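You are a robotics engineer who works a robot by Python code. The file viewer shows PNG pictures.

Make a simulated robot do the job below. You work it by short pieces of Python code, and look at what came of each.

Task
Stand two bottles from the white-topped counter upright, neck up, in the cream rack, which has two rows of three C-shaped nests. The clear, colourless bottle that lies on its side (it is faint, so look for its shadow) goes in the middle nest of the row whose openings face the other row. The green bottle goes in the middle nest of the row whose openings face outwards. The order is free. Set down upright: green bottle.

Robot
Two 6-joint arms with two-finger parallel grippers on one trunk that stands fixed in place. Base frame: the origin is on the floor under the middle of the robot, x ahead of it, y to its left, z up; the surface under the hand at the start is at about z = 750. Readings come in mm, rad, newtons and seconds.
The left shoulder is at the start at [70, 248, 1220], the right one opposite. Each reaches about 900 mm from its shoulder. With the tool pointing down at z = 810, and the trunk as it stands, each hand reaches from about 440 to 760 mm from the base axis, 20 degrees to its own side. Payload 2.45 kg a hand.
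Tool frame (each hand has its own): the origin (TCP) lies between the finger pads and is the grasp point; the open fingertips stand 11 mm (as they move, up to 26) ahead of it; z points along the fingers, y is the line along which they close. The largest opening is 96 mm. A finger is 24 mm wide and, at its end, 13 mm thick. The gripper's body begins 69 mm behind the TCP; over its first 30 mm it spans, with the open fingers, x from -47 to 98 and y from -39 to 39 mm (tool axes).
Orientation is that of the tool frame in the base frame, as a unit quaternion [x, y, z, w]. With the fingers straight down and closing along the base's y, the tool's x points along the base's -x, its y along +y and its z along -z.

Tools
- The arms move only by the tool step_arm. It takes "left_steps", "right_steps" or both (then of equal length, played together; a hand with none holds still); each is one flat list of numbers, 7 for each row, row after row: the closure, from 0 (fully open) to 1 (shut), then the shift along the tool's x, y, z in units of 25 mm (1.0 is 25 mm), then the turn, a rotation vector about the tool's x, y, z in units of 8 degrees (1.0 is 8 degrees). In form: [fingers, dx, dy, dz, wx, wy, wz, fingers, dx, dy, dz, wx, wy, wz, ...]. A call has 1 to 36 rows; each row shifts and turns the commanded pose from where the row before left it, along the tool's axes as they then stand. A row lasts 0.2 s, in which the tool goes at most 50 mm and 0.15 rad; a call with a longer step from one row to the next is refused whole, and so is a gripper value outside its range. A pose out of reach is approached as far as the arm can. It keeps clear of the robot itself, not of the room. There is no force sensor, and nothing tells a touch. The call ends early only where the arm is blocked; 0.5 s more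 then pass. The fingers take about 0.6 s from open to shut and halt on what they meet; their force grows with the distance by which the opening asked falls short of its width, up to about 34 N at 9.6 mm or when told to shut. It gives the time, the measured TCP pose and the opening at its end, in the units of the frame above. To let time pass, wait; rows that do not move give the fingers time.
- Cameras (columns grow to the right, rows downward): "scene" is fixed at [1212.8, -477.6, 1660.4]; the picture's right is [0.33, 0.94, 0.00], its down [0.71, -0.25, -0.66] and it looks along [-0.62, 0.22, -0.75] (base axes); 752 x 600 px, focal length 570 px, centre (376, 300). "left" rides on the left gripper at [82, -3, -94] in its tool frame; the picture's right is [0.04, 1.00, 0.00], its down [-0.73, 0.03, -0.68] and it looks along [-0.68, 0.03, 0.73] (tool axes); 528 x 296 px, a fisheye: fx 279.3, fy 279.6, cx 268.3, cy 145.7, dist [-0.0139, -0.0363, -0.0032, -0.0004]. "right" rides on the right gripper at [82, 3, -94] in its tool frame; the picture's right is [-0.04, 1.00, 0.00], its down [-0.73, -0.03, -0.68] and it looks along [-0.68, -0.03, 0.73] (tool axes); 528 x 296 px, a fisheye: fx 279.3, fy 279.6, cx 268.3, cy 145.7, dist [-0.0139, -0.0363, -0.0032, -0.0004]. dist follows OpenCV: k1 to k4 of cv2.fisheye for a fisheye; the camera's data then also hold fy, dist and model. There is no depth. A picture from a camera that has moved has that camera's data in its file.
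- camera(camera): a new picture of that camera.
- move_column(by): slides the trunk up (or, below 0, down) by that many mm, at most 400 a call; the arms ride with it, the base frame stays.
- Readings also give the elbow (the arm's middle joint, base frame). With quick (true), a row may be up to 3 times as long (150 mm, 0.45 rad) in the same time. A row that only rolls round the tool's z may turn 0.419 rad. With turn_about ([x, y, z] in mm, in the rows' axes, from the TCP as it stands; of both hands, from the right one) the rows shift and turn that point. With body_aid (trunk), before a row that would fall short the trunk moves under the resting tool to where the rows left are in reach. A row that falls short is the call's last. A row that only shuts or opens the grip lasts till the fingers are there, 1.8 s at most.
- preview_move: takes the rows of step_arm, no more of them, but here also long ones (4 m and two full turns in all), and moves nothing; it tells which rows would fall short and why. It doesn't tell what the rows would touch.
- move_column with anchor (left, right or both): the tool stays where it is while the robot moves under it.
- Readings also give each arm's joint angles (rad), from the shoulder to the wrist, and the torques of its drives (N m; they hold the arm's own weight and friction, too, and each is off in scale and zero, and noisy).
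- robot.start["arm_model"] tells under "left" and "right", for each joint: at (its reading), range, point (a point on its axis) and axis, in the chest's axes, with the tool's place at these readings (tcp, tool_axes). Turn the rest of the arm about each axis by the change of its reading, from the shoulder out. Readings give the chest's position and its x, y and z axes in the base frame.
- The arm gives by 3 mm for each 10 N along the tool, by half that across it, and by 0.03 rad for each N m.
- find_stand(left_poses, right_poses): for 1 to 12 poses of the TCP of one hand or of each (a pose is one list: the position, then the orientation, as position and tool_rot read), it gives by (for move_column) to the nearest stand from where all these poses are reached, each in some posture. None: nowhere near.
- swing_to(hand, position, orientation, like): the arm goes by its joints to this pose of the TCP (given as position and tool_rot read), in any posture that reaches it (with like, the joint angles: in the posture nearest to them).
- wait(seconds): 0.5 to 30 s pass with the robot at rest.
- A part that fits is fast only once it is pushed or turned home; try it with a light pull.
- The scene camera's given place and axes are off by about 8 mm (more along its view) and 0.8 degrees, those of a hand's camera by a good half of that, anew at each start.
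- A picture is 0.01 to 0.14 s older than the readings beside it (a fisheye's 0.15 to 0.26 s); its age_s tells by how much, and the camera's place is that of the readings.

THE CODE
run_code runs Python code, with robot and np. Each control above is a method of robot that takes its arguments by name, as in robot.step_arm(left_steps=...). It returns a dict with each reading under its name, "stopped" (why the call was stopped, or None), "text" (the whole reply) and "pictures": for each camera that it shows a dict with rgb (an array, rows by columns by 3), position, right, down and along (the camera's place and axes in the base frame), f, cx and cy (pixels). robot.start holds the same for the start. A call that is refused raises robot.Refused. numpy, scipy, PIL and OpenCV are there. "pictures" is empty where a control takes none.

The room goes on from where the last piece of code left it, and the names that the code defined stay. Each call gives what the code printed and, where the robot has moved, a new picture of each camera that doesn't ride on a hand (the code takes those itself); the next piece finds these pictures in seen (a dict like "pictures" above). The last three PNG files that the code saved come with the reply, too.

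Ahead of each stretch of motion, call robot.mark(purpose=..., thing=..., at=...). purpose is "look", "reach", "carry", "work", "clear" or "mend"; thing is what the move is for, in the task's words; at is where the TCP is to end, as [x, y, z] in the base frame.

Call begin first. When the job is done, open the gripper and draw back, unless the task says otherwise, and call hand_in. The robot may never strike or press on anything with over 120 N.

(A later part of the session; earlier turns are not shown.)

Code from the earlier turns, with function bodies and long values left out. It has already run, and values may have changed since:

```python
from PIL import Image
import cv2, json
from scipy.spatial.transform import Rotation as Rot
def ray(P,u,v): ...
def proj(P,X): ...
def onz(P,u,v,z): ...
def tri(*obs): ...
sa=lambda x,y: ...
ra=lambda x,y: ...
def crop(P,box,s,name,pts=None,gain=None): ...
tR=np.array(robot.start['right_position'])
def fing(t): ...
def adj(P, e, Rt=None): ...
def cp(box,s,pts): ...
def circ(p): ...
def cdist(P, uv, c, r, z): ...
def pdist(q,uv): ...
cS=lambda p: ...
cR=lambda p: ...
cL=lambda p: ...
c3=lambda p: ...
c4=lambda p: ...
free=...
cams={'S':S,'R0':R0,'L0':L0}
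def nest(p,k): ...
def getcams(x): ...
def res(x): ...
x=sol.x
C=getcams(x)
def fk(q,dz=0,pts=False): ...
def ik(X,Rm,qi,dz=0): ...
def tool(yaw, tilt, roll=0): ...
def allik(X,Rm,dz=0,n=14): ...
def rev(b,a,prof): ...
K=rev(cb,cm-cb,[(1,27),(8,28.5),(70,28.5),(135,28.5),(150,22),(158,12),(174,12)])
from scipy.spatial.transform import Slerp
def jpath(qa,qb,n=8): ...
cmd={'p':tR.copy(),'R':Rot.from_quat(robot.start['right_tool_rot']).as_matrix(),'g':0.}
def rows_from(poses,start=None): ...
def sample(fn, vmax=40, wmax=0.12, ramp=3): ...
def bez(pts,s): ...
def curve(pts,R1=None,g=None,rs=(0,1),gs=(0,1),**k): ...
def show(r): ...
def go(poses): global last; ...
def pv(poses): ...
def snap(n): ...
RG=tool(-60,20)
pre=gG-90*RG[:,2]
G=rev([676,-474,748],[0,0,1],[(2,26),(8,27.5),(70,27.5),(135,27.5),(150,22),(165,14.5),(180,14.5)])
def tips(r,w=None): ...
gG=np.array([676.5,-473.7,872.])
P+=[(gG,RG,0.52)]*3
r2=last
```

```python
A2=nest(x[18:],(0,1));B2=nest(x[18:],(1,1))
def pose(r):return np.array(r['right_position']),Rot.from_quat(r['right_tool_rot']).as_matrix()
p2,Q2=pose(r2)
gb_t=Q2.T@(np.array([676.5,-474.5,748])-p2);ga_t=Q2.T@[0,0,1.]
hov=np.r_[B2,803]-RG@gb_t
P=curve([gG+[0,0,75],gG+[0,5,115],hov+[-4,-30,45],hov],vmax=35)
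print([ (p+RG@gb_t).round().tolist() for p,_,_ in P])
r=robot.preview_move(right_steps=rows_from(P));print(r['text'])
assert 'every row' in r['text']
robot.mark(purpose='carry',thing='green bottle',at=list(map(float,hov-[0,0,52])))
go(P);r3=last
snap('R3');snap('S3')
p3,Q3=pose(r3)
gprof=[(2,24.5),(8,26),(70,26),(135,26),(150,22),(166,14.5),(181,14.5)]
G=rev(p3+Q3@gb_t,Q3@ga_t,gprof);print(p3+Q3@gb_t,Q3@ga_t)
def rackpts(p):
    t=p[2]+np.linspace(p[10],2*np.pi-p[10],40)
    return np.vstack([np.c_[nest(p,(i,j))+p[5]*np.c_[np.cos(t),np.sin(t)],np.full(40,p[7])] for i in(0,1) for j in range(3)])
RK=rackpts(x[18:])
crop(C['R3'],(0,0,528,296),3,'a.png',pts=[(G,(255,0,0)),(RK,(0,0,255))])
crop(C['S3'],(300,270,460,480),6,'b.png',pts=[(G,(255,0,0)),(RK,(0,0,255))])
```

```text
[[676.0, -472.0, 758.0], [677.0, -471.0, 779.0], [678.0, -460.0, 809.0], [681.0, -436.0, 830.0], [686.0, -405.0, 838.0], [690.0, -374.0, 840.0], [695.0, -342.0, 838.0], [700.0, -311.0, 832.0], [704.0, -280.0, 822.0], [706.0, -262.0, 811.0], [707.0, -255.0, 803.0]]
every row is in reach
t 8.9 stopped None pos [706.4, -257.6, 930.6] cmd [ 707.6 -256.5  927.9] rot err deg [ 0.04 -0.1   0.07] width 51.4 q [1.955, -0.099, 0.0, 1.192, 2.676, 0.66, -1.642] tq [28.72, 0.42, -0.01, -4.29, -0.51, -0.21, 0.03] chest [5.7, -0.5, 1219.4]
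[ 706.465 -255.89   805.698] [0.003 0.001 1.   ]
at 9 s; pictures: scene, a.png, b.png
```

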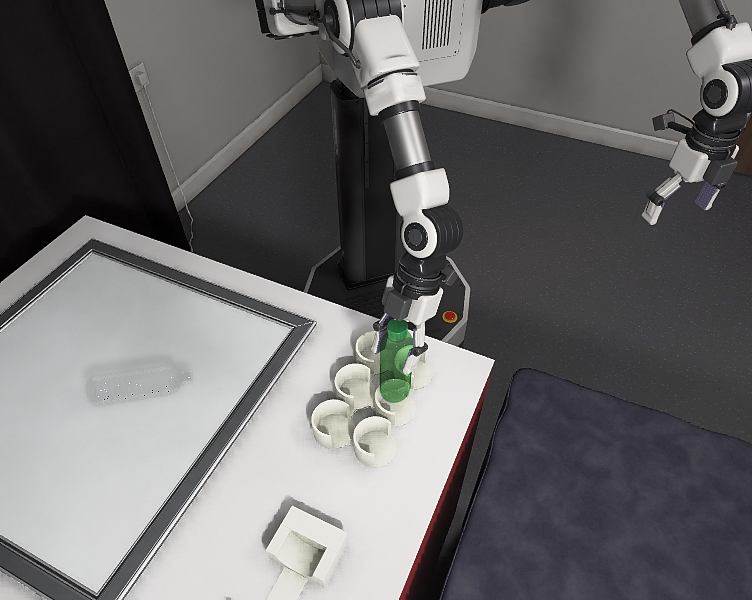

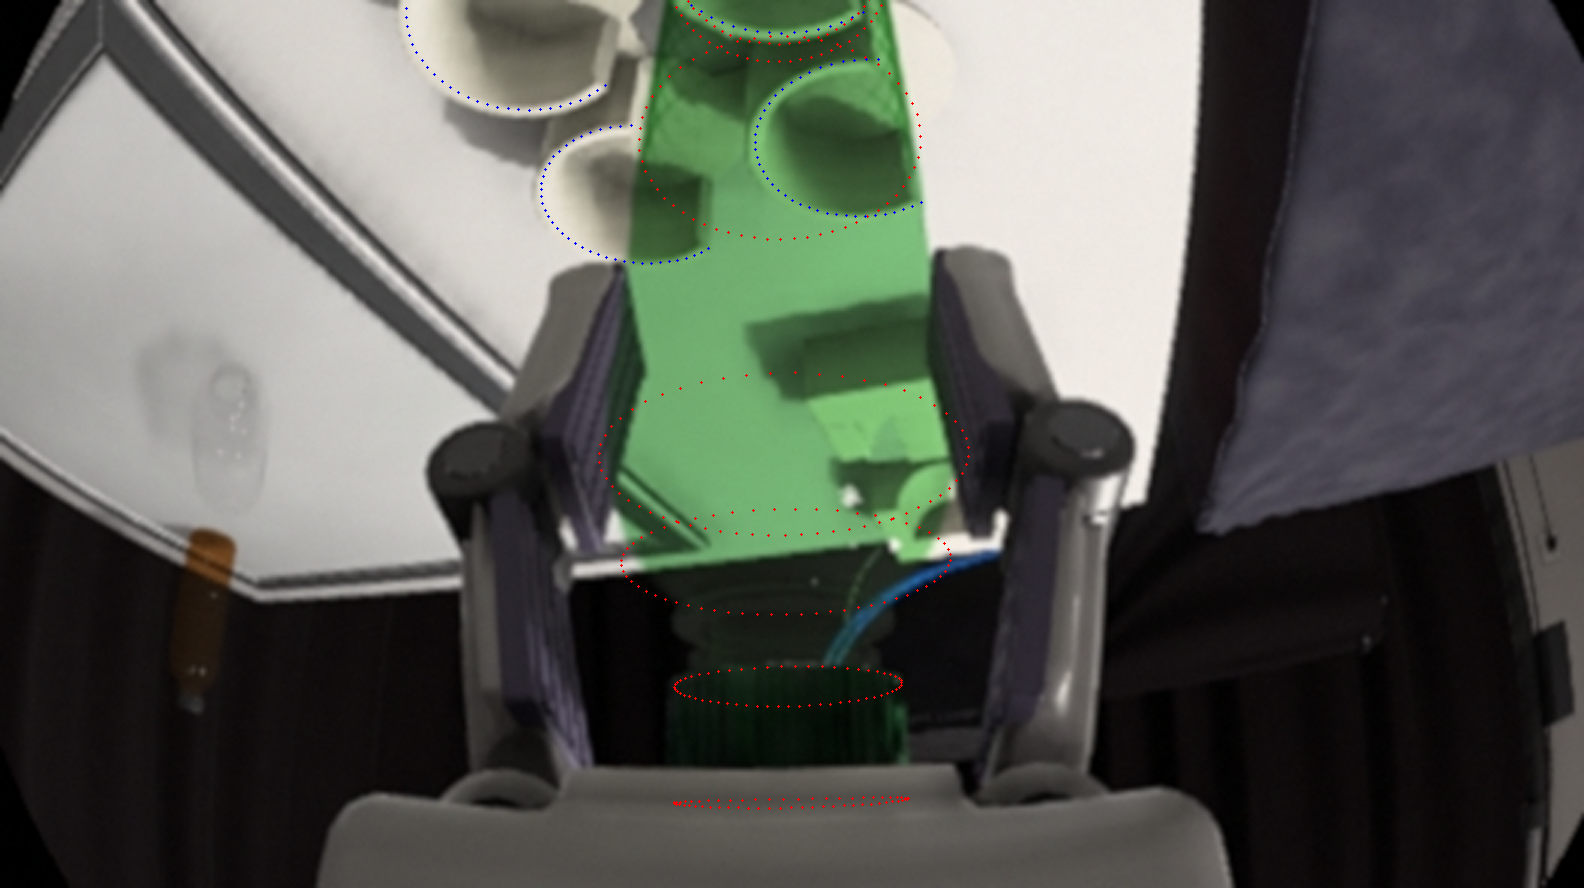

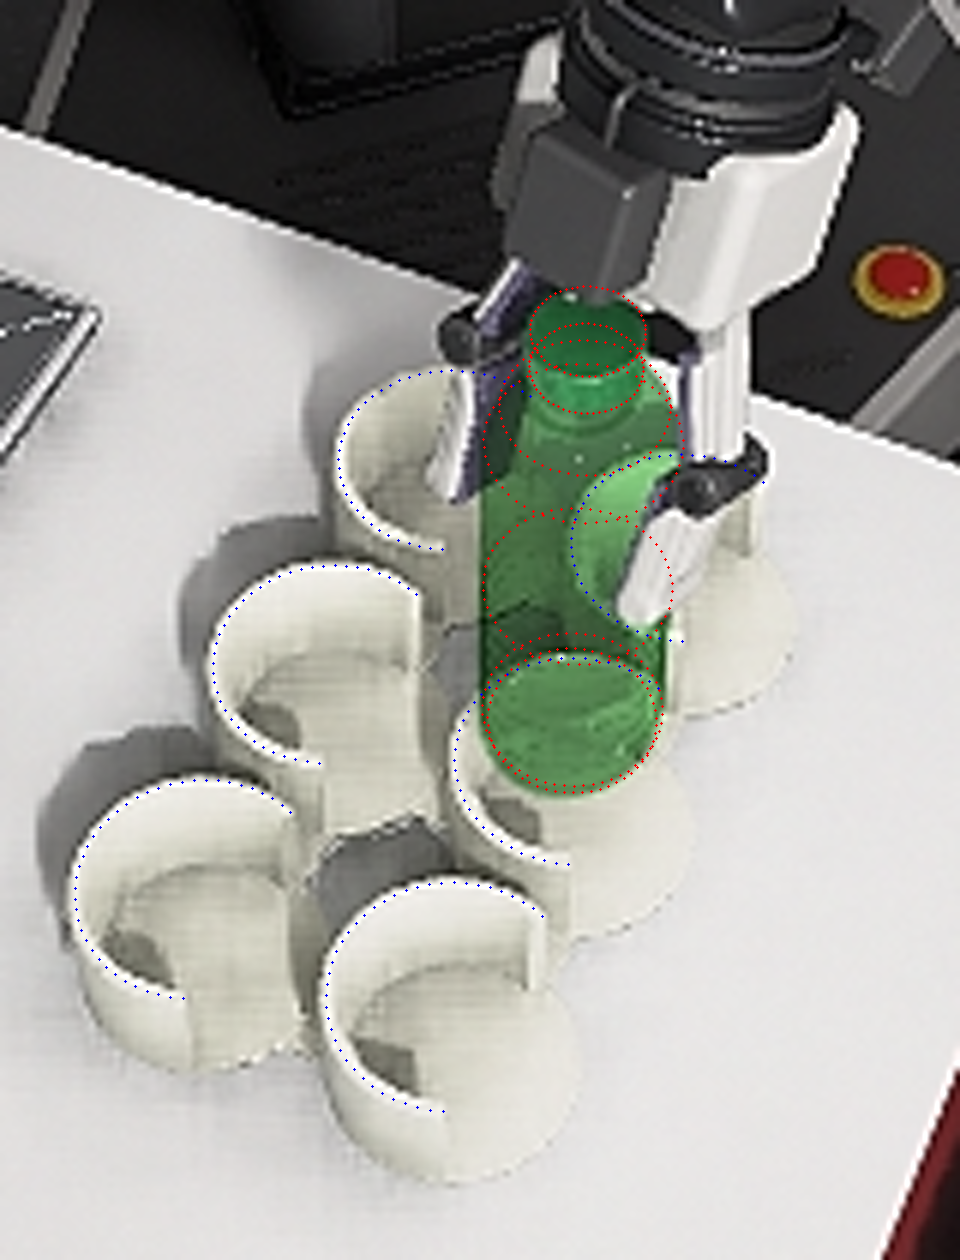

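```python
p=x[18:]
def endpt(k,s,z,r=None):
    a=p[2]+s*p[10];return np.r_[nest(p,k)+(p[5] if r is None else r)*np.array([np.cos(a),np.sin(a)]),z]
E=np.array([endpt(k,s,z) for k in[(1,2),(1,1),(1,0),(0,1),(0,2)] for s in (1,-1) for z in(740,745,750,755,787.5)])
t=np.linspace(0,2*np.pi,70)
ring=lambda k,r,z:np.c_[nest(p,k)+r*np.c_[np.cos(t),np.sin(t)],np.full(70,z)]
crop(C['S'],(345,385,420,472),14,'a.png',pts=[(E,(255,0,0)),(ring((1,2),37.4,748),(0,0,255))],gain=(120,255))
crop(C['R3'],(120,0,330,100),7,'b.png',pts=[(E,(255,0,0)),(ring((1,2),37.4,748),(0,0,255))])
crop(C['L0'],(0,0,60,100),12,'c.png',pts=[(E,(255,0,0)),(ring((1,1),37.4,748),(0,0,255))])
```

```text
at 9 s; pictures: a.png, b.png, c.png
```

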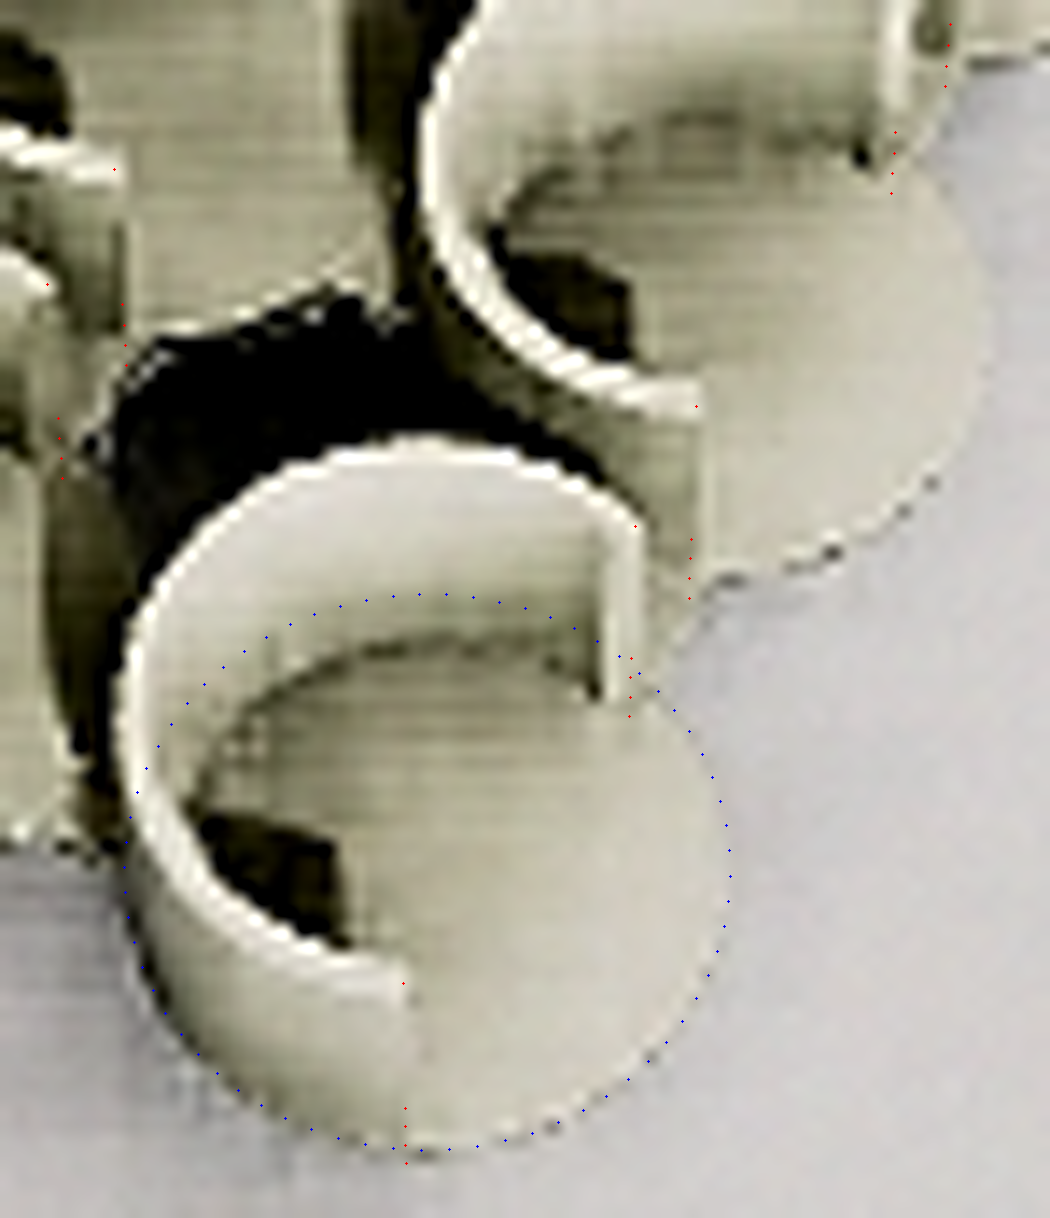

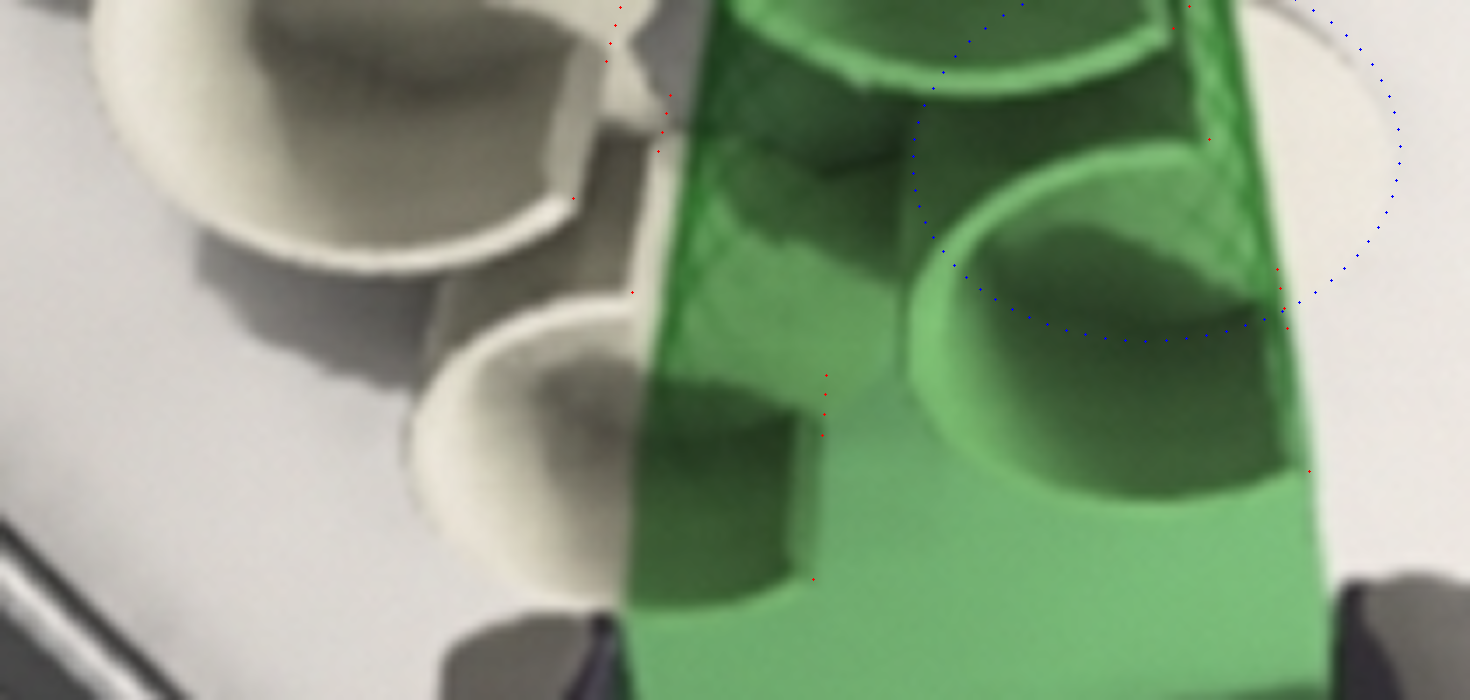

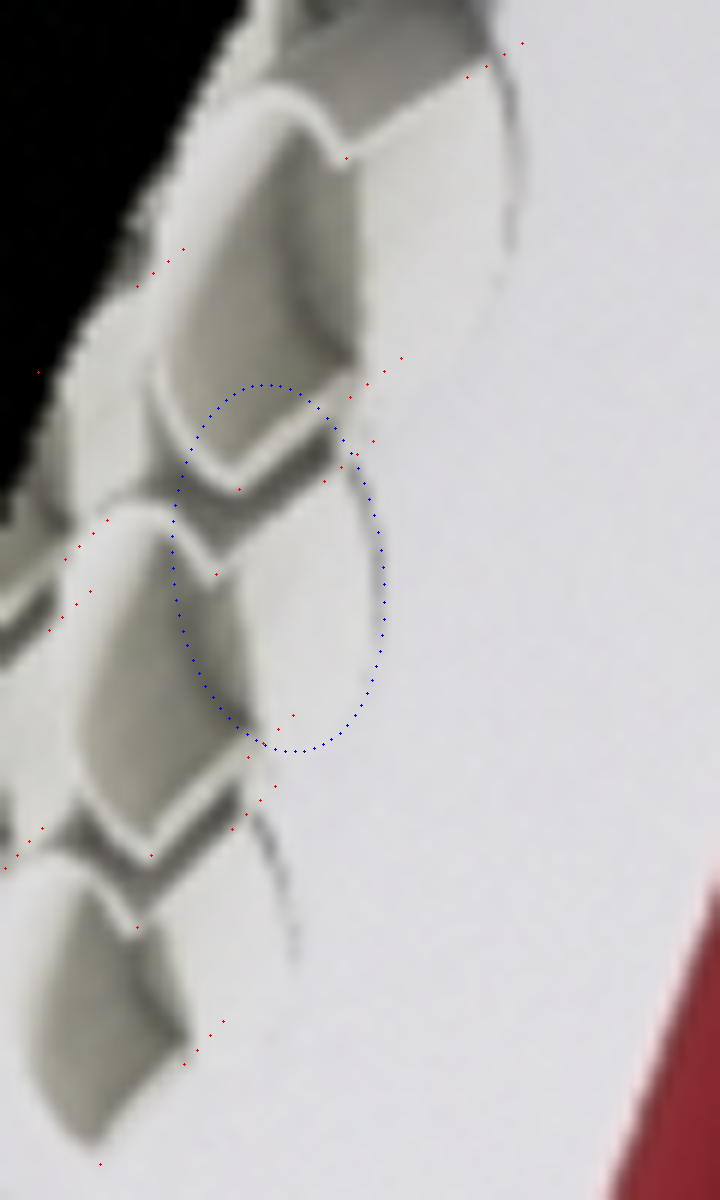

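```python
tg=np.array([707.8,-256.6,873.5])
P=curve([tg],vmax=16)
go(P);r4=last
snap('R4');snap('S4')
p4,Q4=pose(r4)
G=rev(p4+Q4@gb_t,Q4@ga_t,gprof);print(p4+Q4@gb_t,Q4@ga_t)
crop(C['R4'],(0,0,528,296),3,'a.png',pts=[(G,(255,0,0)),(RK,(0,0,255))])
crop(C['S4'],(300,290,460,480),6,'b.png',pts=[(G,(255,0,0)),(RK,(0,0,255))])
d=np.abs(C['R4']['rgb'].astype(int)-C['R3']['rgb'].astype(int))
```

```text
t 10.4 stopped None pos [706.8, -257.5, 874.8] cmd [ 707.8 -256.6  873.5] rot err deg [-0.02 -0.2   0.08] width 51.4 q [1.838, -0.096, 0.0, 1.124, 2.623, 0.618, -1.588] tq [26.49, 0.03, 0.15, -3.36, -0.29, -0.06, 0.01] chest [5.2, -0.3, 1219.5]
[ 707.078 -255.913  749.897] [0.001 0.002 1.   ]
at 10 s; pictures: scene, a.png, b.png
```

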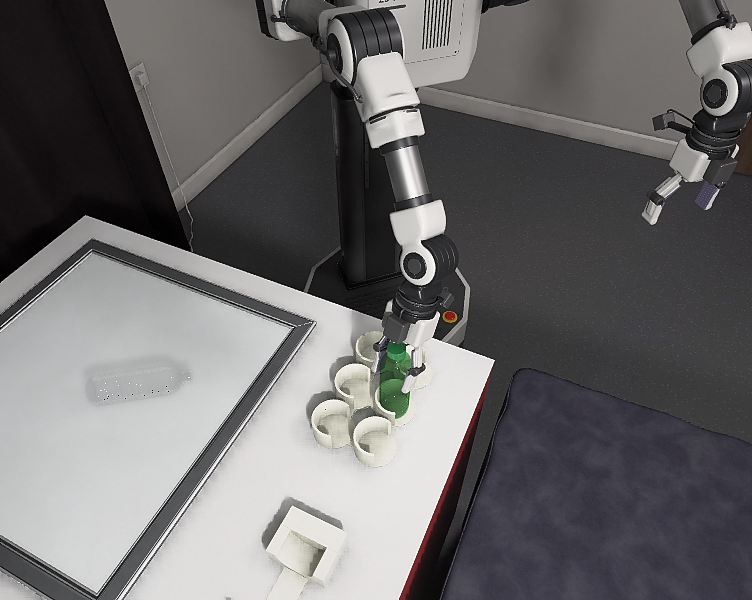

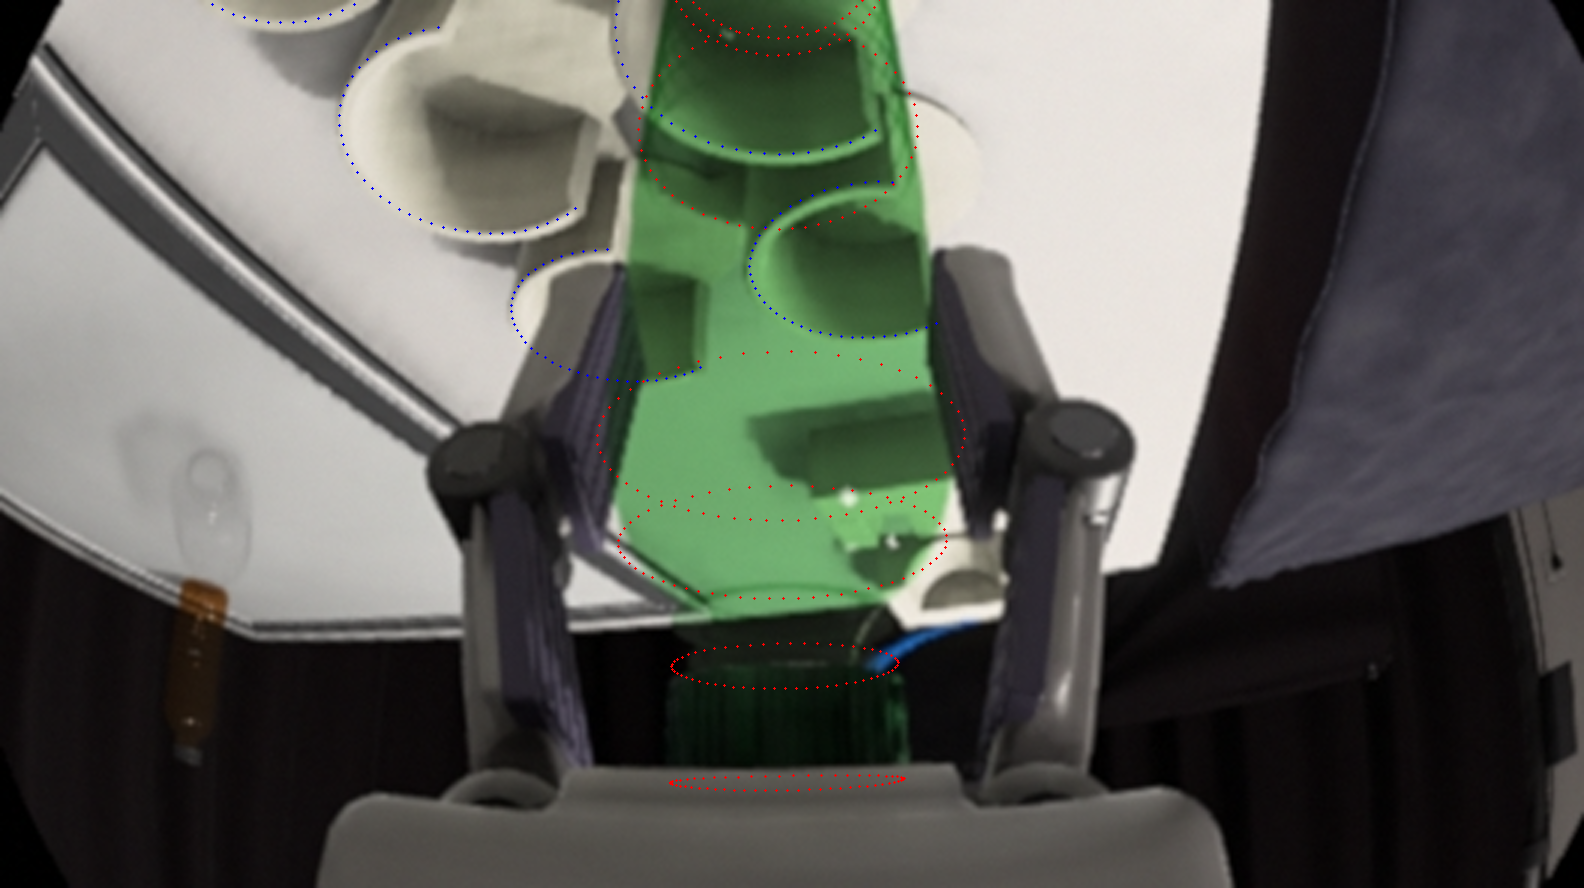

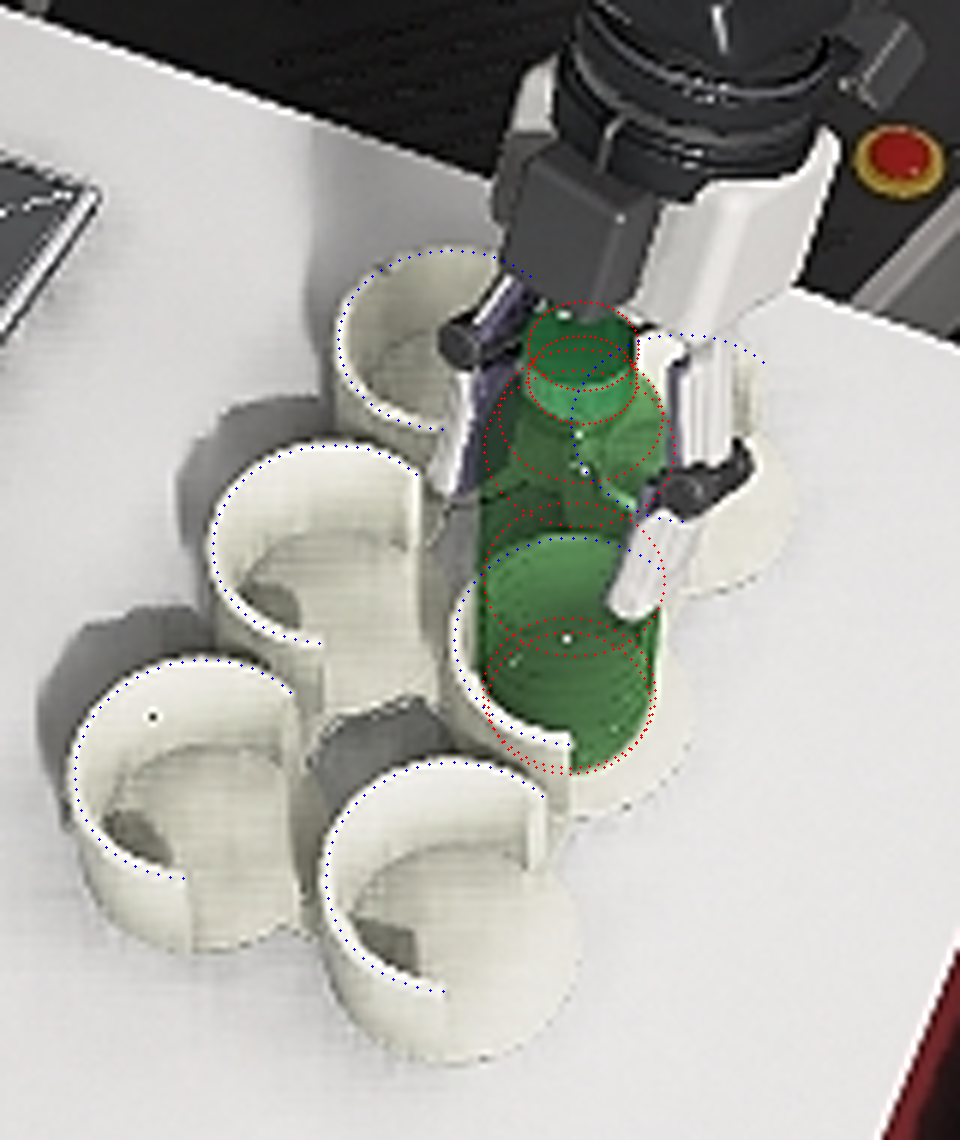

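```python
print('mouth',tri((C['S'],*free['mouth'][0][1]),(C['R0'],*free['mouth'][1][1]),(C['R2'],*c3([(197,240)])[0]),(C['R3'],*c3([(229,383)])[0]),(C['R4'],*c3([(208,470)])[0])))
cprof=[(1,24),(8,27),(70,27),(135,27),(150,20),(158,12),(174,12)]
cb=np.array([510.4,-762.6,781]);cm=np.array([535.2,-590.6,781])
K=rev(cb,cm-cb,cprof)
crop(C['R2'],(15,45,115,175),7,'t1.png',gain=(130,210),pts=[(K,(255,0,0))])
crop(C['R1'],(45,10,145,140),7,'t2.png',gain=(150,220),pts=[(K,(255,0,0))])
Image.fromarray(np.hstack([np.array(Image.open('t1.png')),np.array(Image.open('t2.png'))])).save('a.png')
crop(C['S4'],(70,340,210,420),10,'b.png',gain=(140,220),pts=[(K,(255,0,0))])
crop(C['R0'],(60,40,220,120),8,'c.png',gain=(180,245),pts=[(K,(255,0,0))])
```

```text
mouth (array([ 536. , -591.3,  783.9]), [2.5, 2.5, 4.7, 2.3, 1.0])
at 10 s; pictures: a.png, b.png, c.png
```

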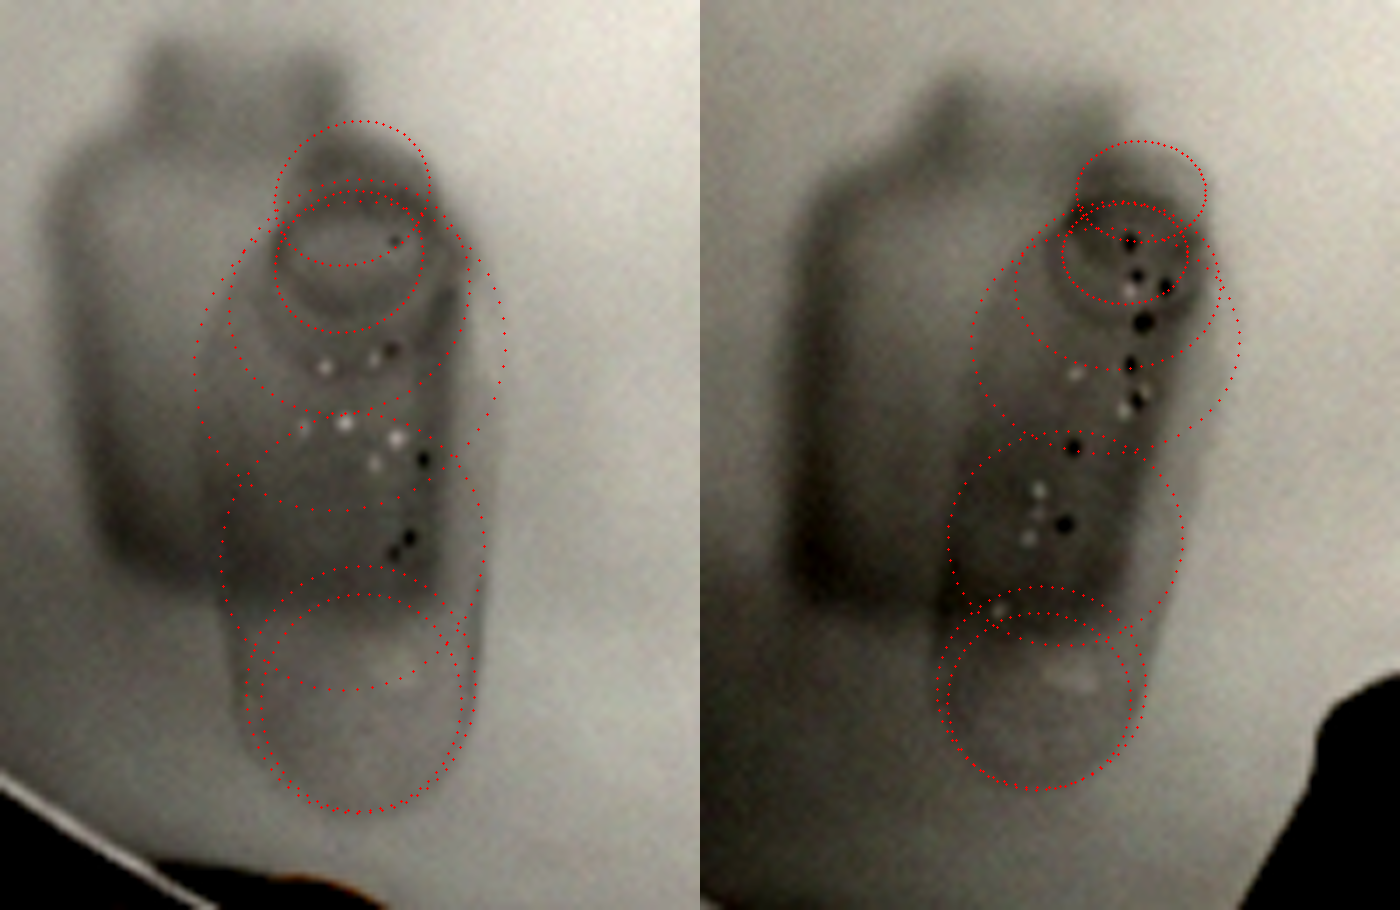

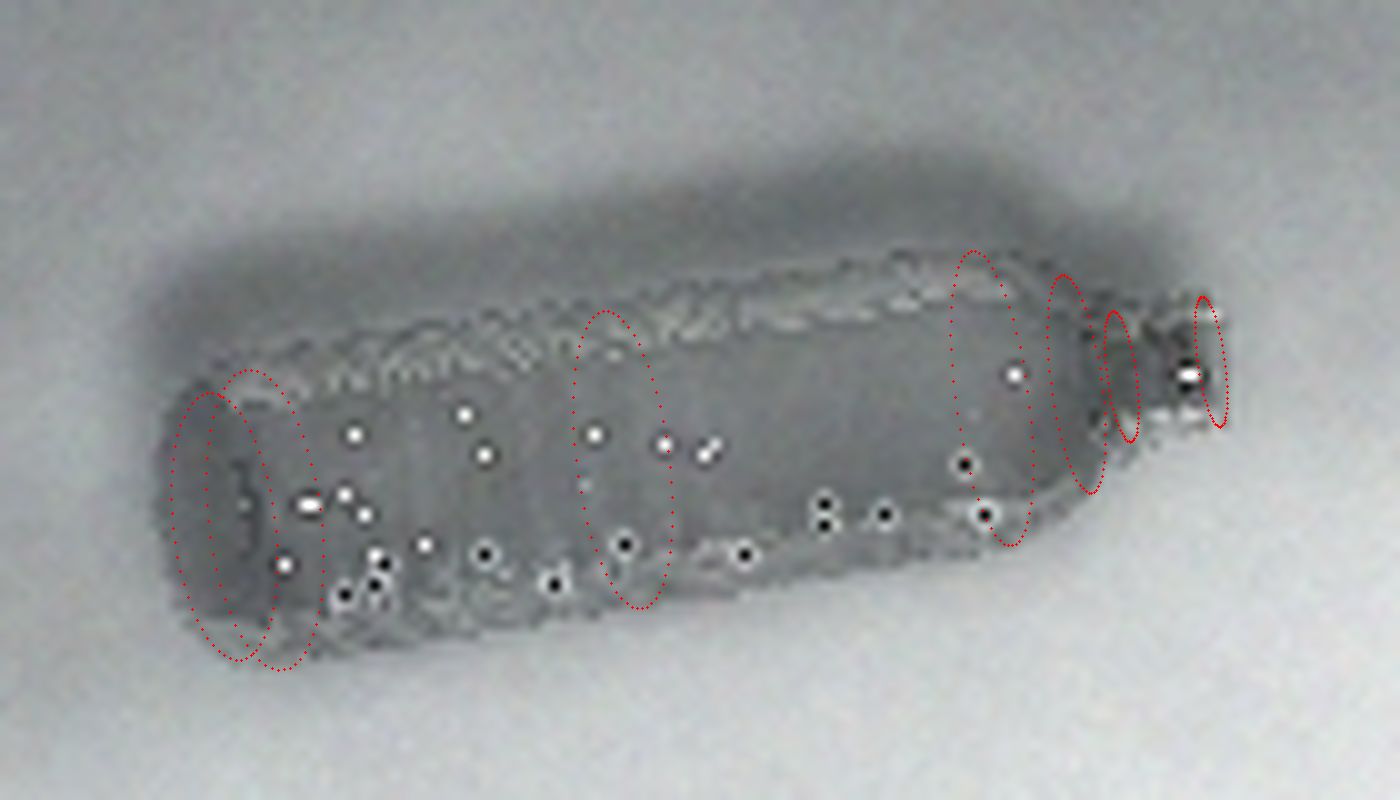

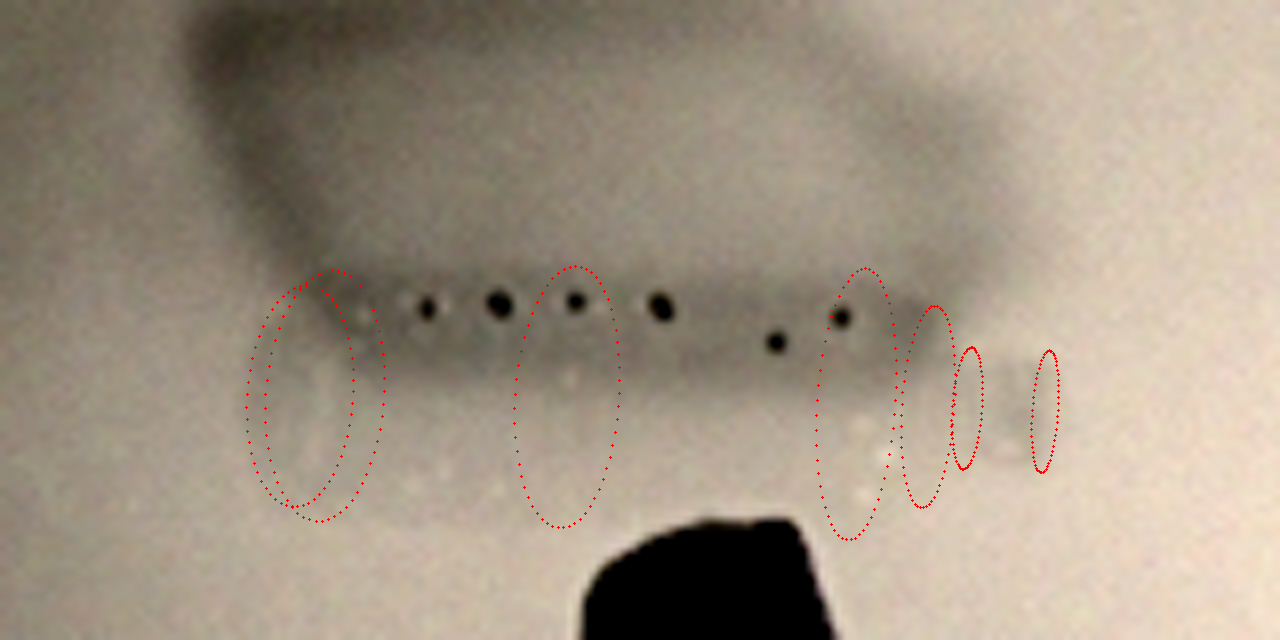

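```python
cb=np.array([509.5,-764,782]);cm=np.array([535,-591,782]);ca=(cm-cb)/np.linalg.norm(cm-cb)
RC=tool(np.degrees(np.arctan2(-ca[1],-ca[0])),20)
gC=cb+100*ca-7*RC[:,2];preC=gC-75*RC[:,2]
def handpts(w=96):
    f=[[dx,s*(w/2+dy),dz] for s in(-1,1) for dx in(-12,0,12) for dy in(0,13) for dz in(15,0,-15,-30)]+[[dx,s*(w/2+22),-38] for s in(-1,1) for dx in(-16,16)]
    b=[[a,c,dz] for a in np.linspace(-47,98,9) for c in(-39,0,39) for dz in(-69,-99)]+[[115,c,dz] for c in(-20,20) for dz in(-85,-125)]
    return np.array(f+b,float)
def cyl_dist(X,c,r,z0,z1):
    dr=np.hypot(*(X[:,:2]-c).T)-r;dz=np.maximum(X[:,2]-z1,z0-X[:,2])
    return np.where((dr>0)&(dz>0),np.hypot(dr,dz),np.maximum(dr,dz)).min()
def green_dist(X):return min(cyl_dist(X,B2,27,750,900),cyl_dist(X,B2,16,900,932))
t0=cmd['p']-[0,0,1];up=t0-95*RG[:,2]
P1=[(t0,RG,0.44),(t0,RG,0.2),(t0-3*RG[:,2],RG,0.)]
sv=dict(cmd);cmd.update(p=P1[-1][0],g=0.);P1+=curve([up],vmax=32,ramp=2)
cmd.update(p=up);P2=curve([up+[-30,-60,25],preC+[25,110,95],preC],RC,vmax=45);cmd.update(sv)
print([round(green_dist(p+handpts()@Q.T)) for p,Q,g in P1+P2])
r=robot.preview_move(right_steps=rows_from(P1+P2));print(r['text']);assert 'every row' in r['text']
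assert min(green_dist(p+handpts()@Q.T) for p,Q,g in P2)>15
robot.mark(purpose='clear',thing='green bottle',at=list(map(float,up)))
go(P1)
robot.mark(purpose='reach',thing='clear bottle',at=list(map(float,gC)))
go(P2);r5=last
snap('R5');snap('S5')
K=rev(cb,ca,cprof);G=rev(np.r_[707,-256,750],[0,0,1],gprof)
crop(C['R5'],(0,0,528,296),3,'a.png',pts=[(K,(255,0,0))])
crop(C['S5'],(300,290,460,480),6,'b.png',pts=[(G,(255,0,0)),(RK,(0,0,255))])
```

```text
[9, 9, 12, 20, 22, 33, 39, 31, 19, 20, 52, 84, 95, 117, 147, 174, 201, 225, 241, 249]
every row is in reach
t 12.6 stopped None pos [689.2, -229.1, 964.3] cmd [ 691.6 -228.5  961.8] rot err deg [-0.06 -0.04  0.05] width 95.8 q [2.058, -0.164, 0.0, 1.293, 2.731, 0.665, -1.63] tq [26.83, 2.69, 0.09, -4.06, -0.28, -0.05, -0.02] chest [5.8, -0.4, 1219.3]
t 16.1 stopped None pos [525.9, -638.5, 861.0] cmd [ 528.2 -637.3  859.1] rot err deg [0.16 0.11 0.21] width 95.8 q [1.958, 0.717, 0.0, 1.311, 2.093, 0.635, -1.236] tq [22.04, -8.96, 0.35, -3.11, -0.42, 0.01, 0.05] chest [6.2, -2.2, 1220.3]
at 16 s; pictures: scene, a.png, b.png
```

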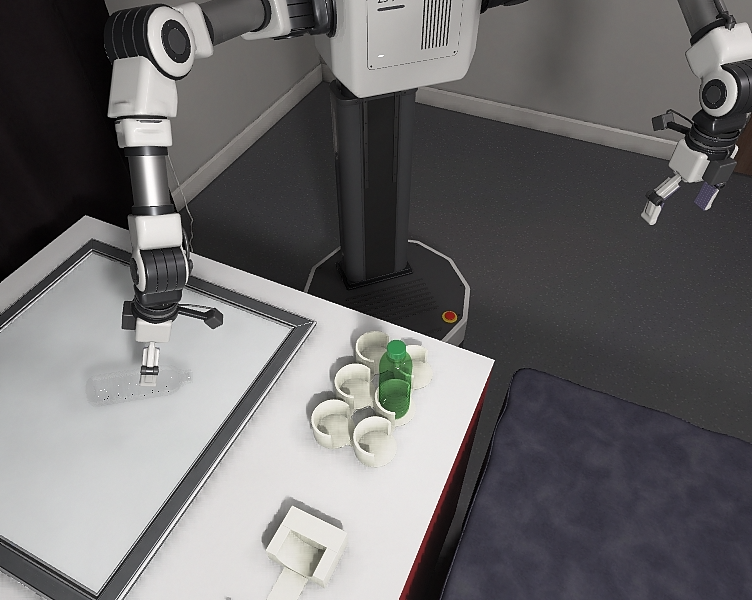

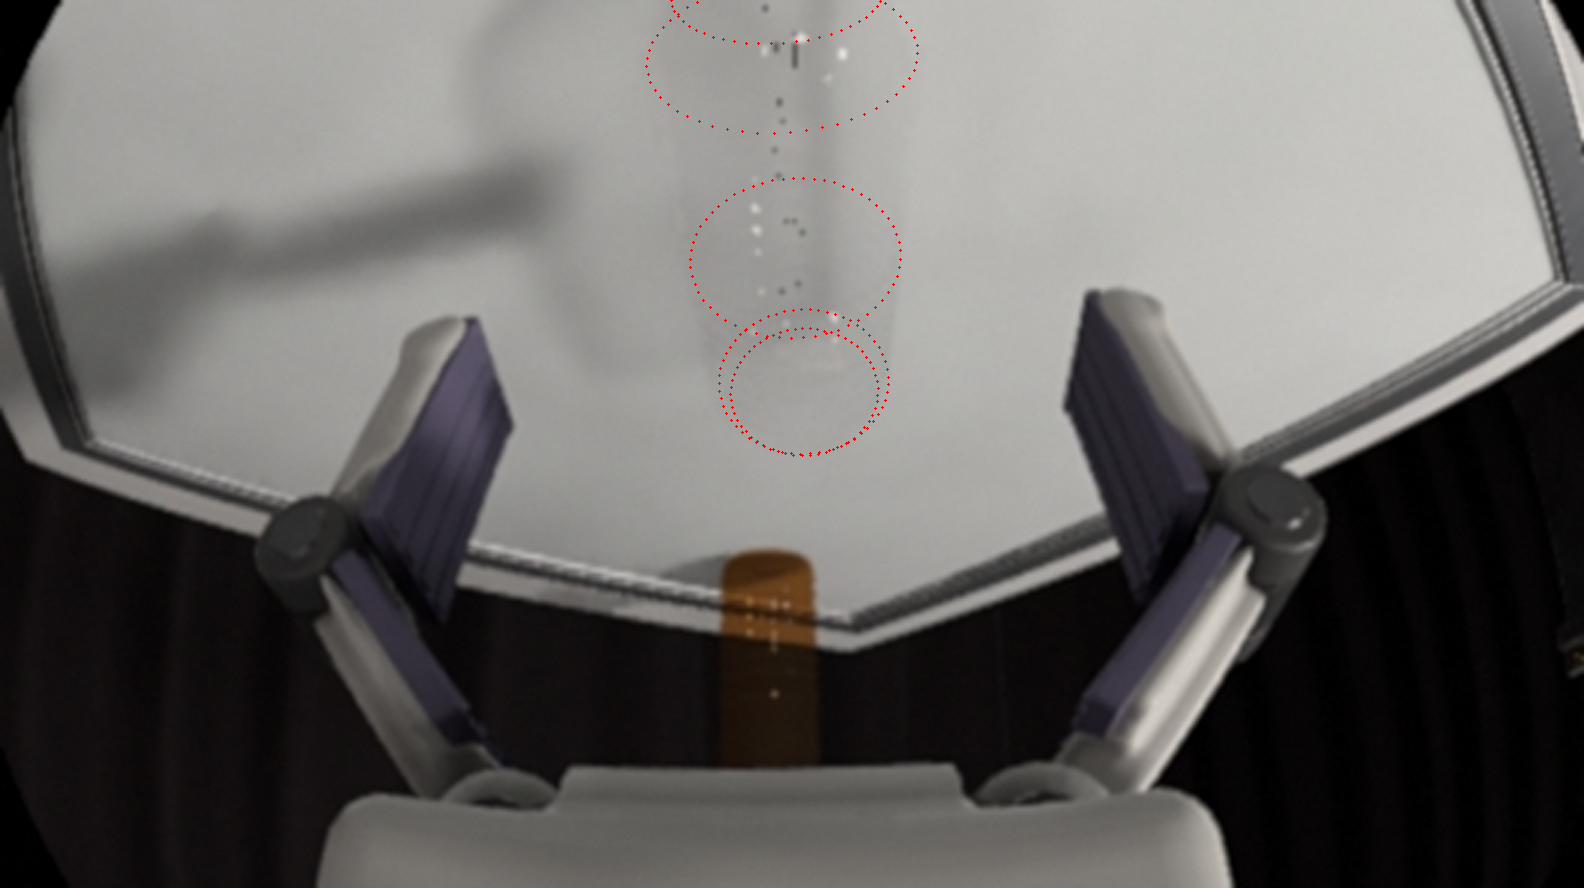

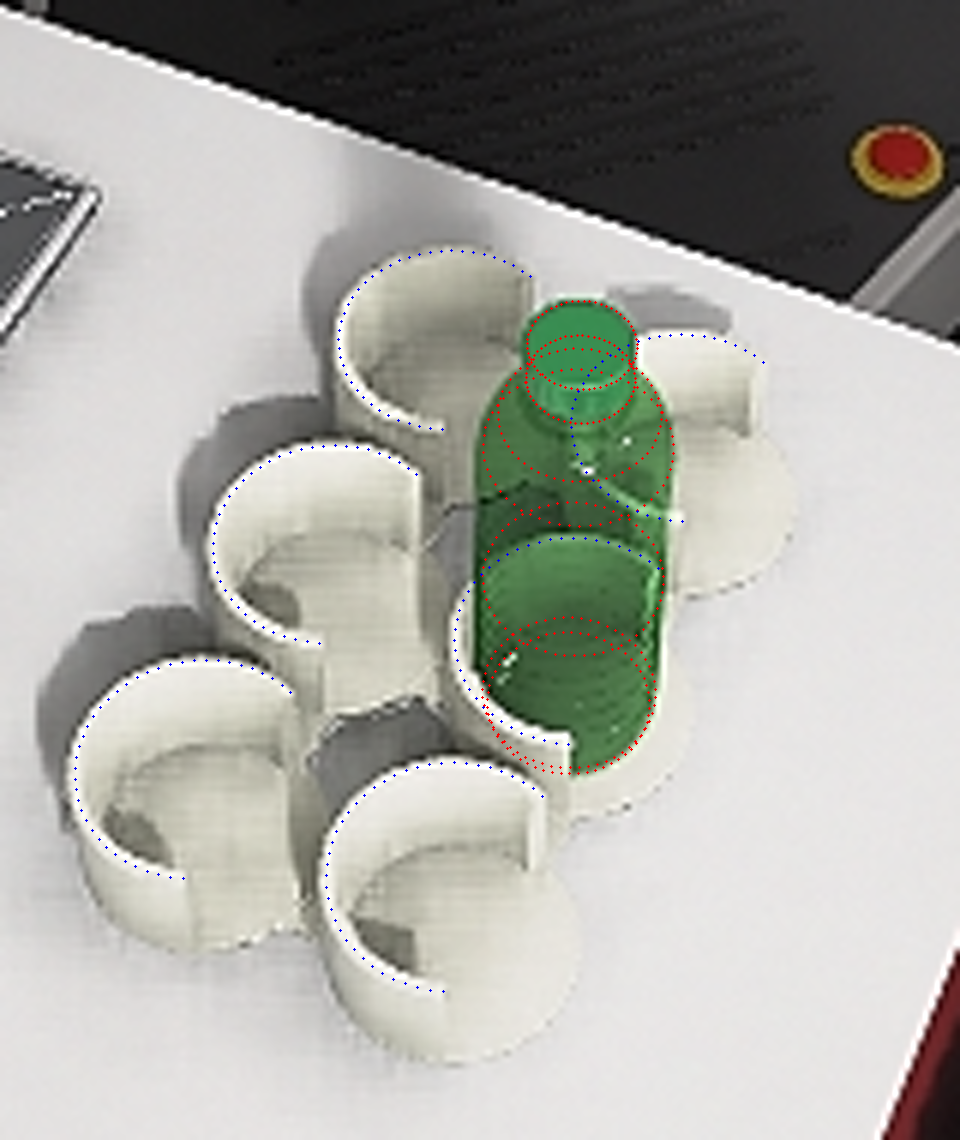

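```python
def enh(P,box,s,name,pts=None,k=9):
    g=P['rgb'].astype(np.float32).mean(2);g=cv2.GaussianBlur(g,(0,0),.7);h=np.clip(128+(g-cv2.medianBlur(g.astype(np.uint8),61).astype(np.float32))*k,0,255)
    Q=dict(P);Q['rgb']=np.repeat(h[...,None],3,2);crop(Q,box,s,name,pts=pts)
crop(C['R5'],(190,0,340,170),6,'t1.png',gain=(140,200))
crop(C['R5'],(190,0,340,170),6,'t2.png',gain=(140,200),pts=[(K,(255,0,0))])
Image.fromarray(np.hstack([np.array(Image.open('t1.png')),np.array(Image.open('t2.png'))])).save('a.png')
# fingertip reach when closed on the green bottle
for uv in c3([(622,265),(642,372),(935,252),(928,358)]):
    o,d=ray(C['R2'],*uv);o=Q2.T@(o-p2);d=Q2.T@d
    for xx in(-12,12):print((o+d*(xx-o[0])/d[0]).round(1),end='  ')
    print()
```

```text
[-12.  -34.5  63.2]  [ 12.  -23.3  22.1]  
[-12. -24.  24.]  [ 12.  -15.5  -6.9]  
[-12.   34.5  63.2]  [12.  27.8 22.1]  
[-12.   28.2  25.1]  [12.  23.1 -6.1]
at 16 s; pictures: t1.png, t2.png, a.png
```

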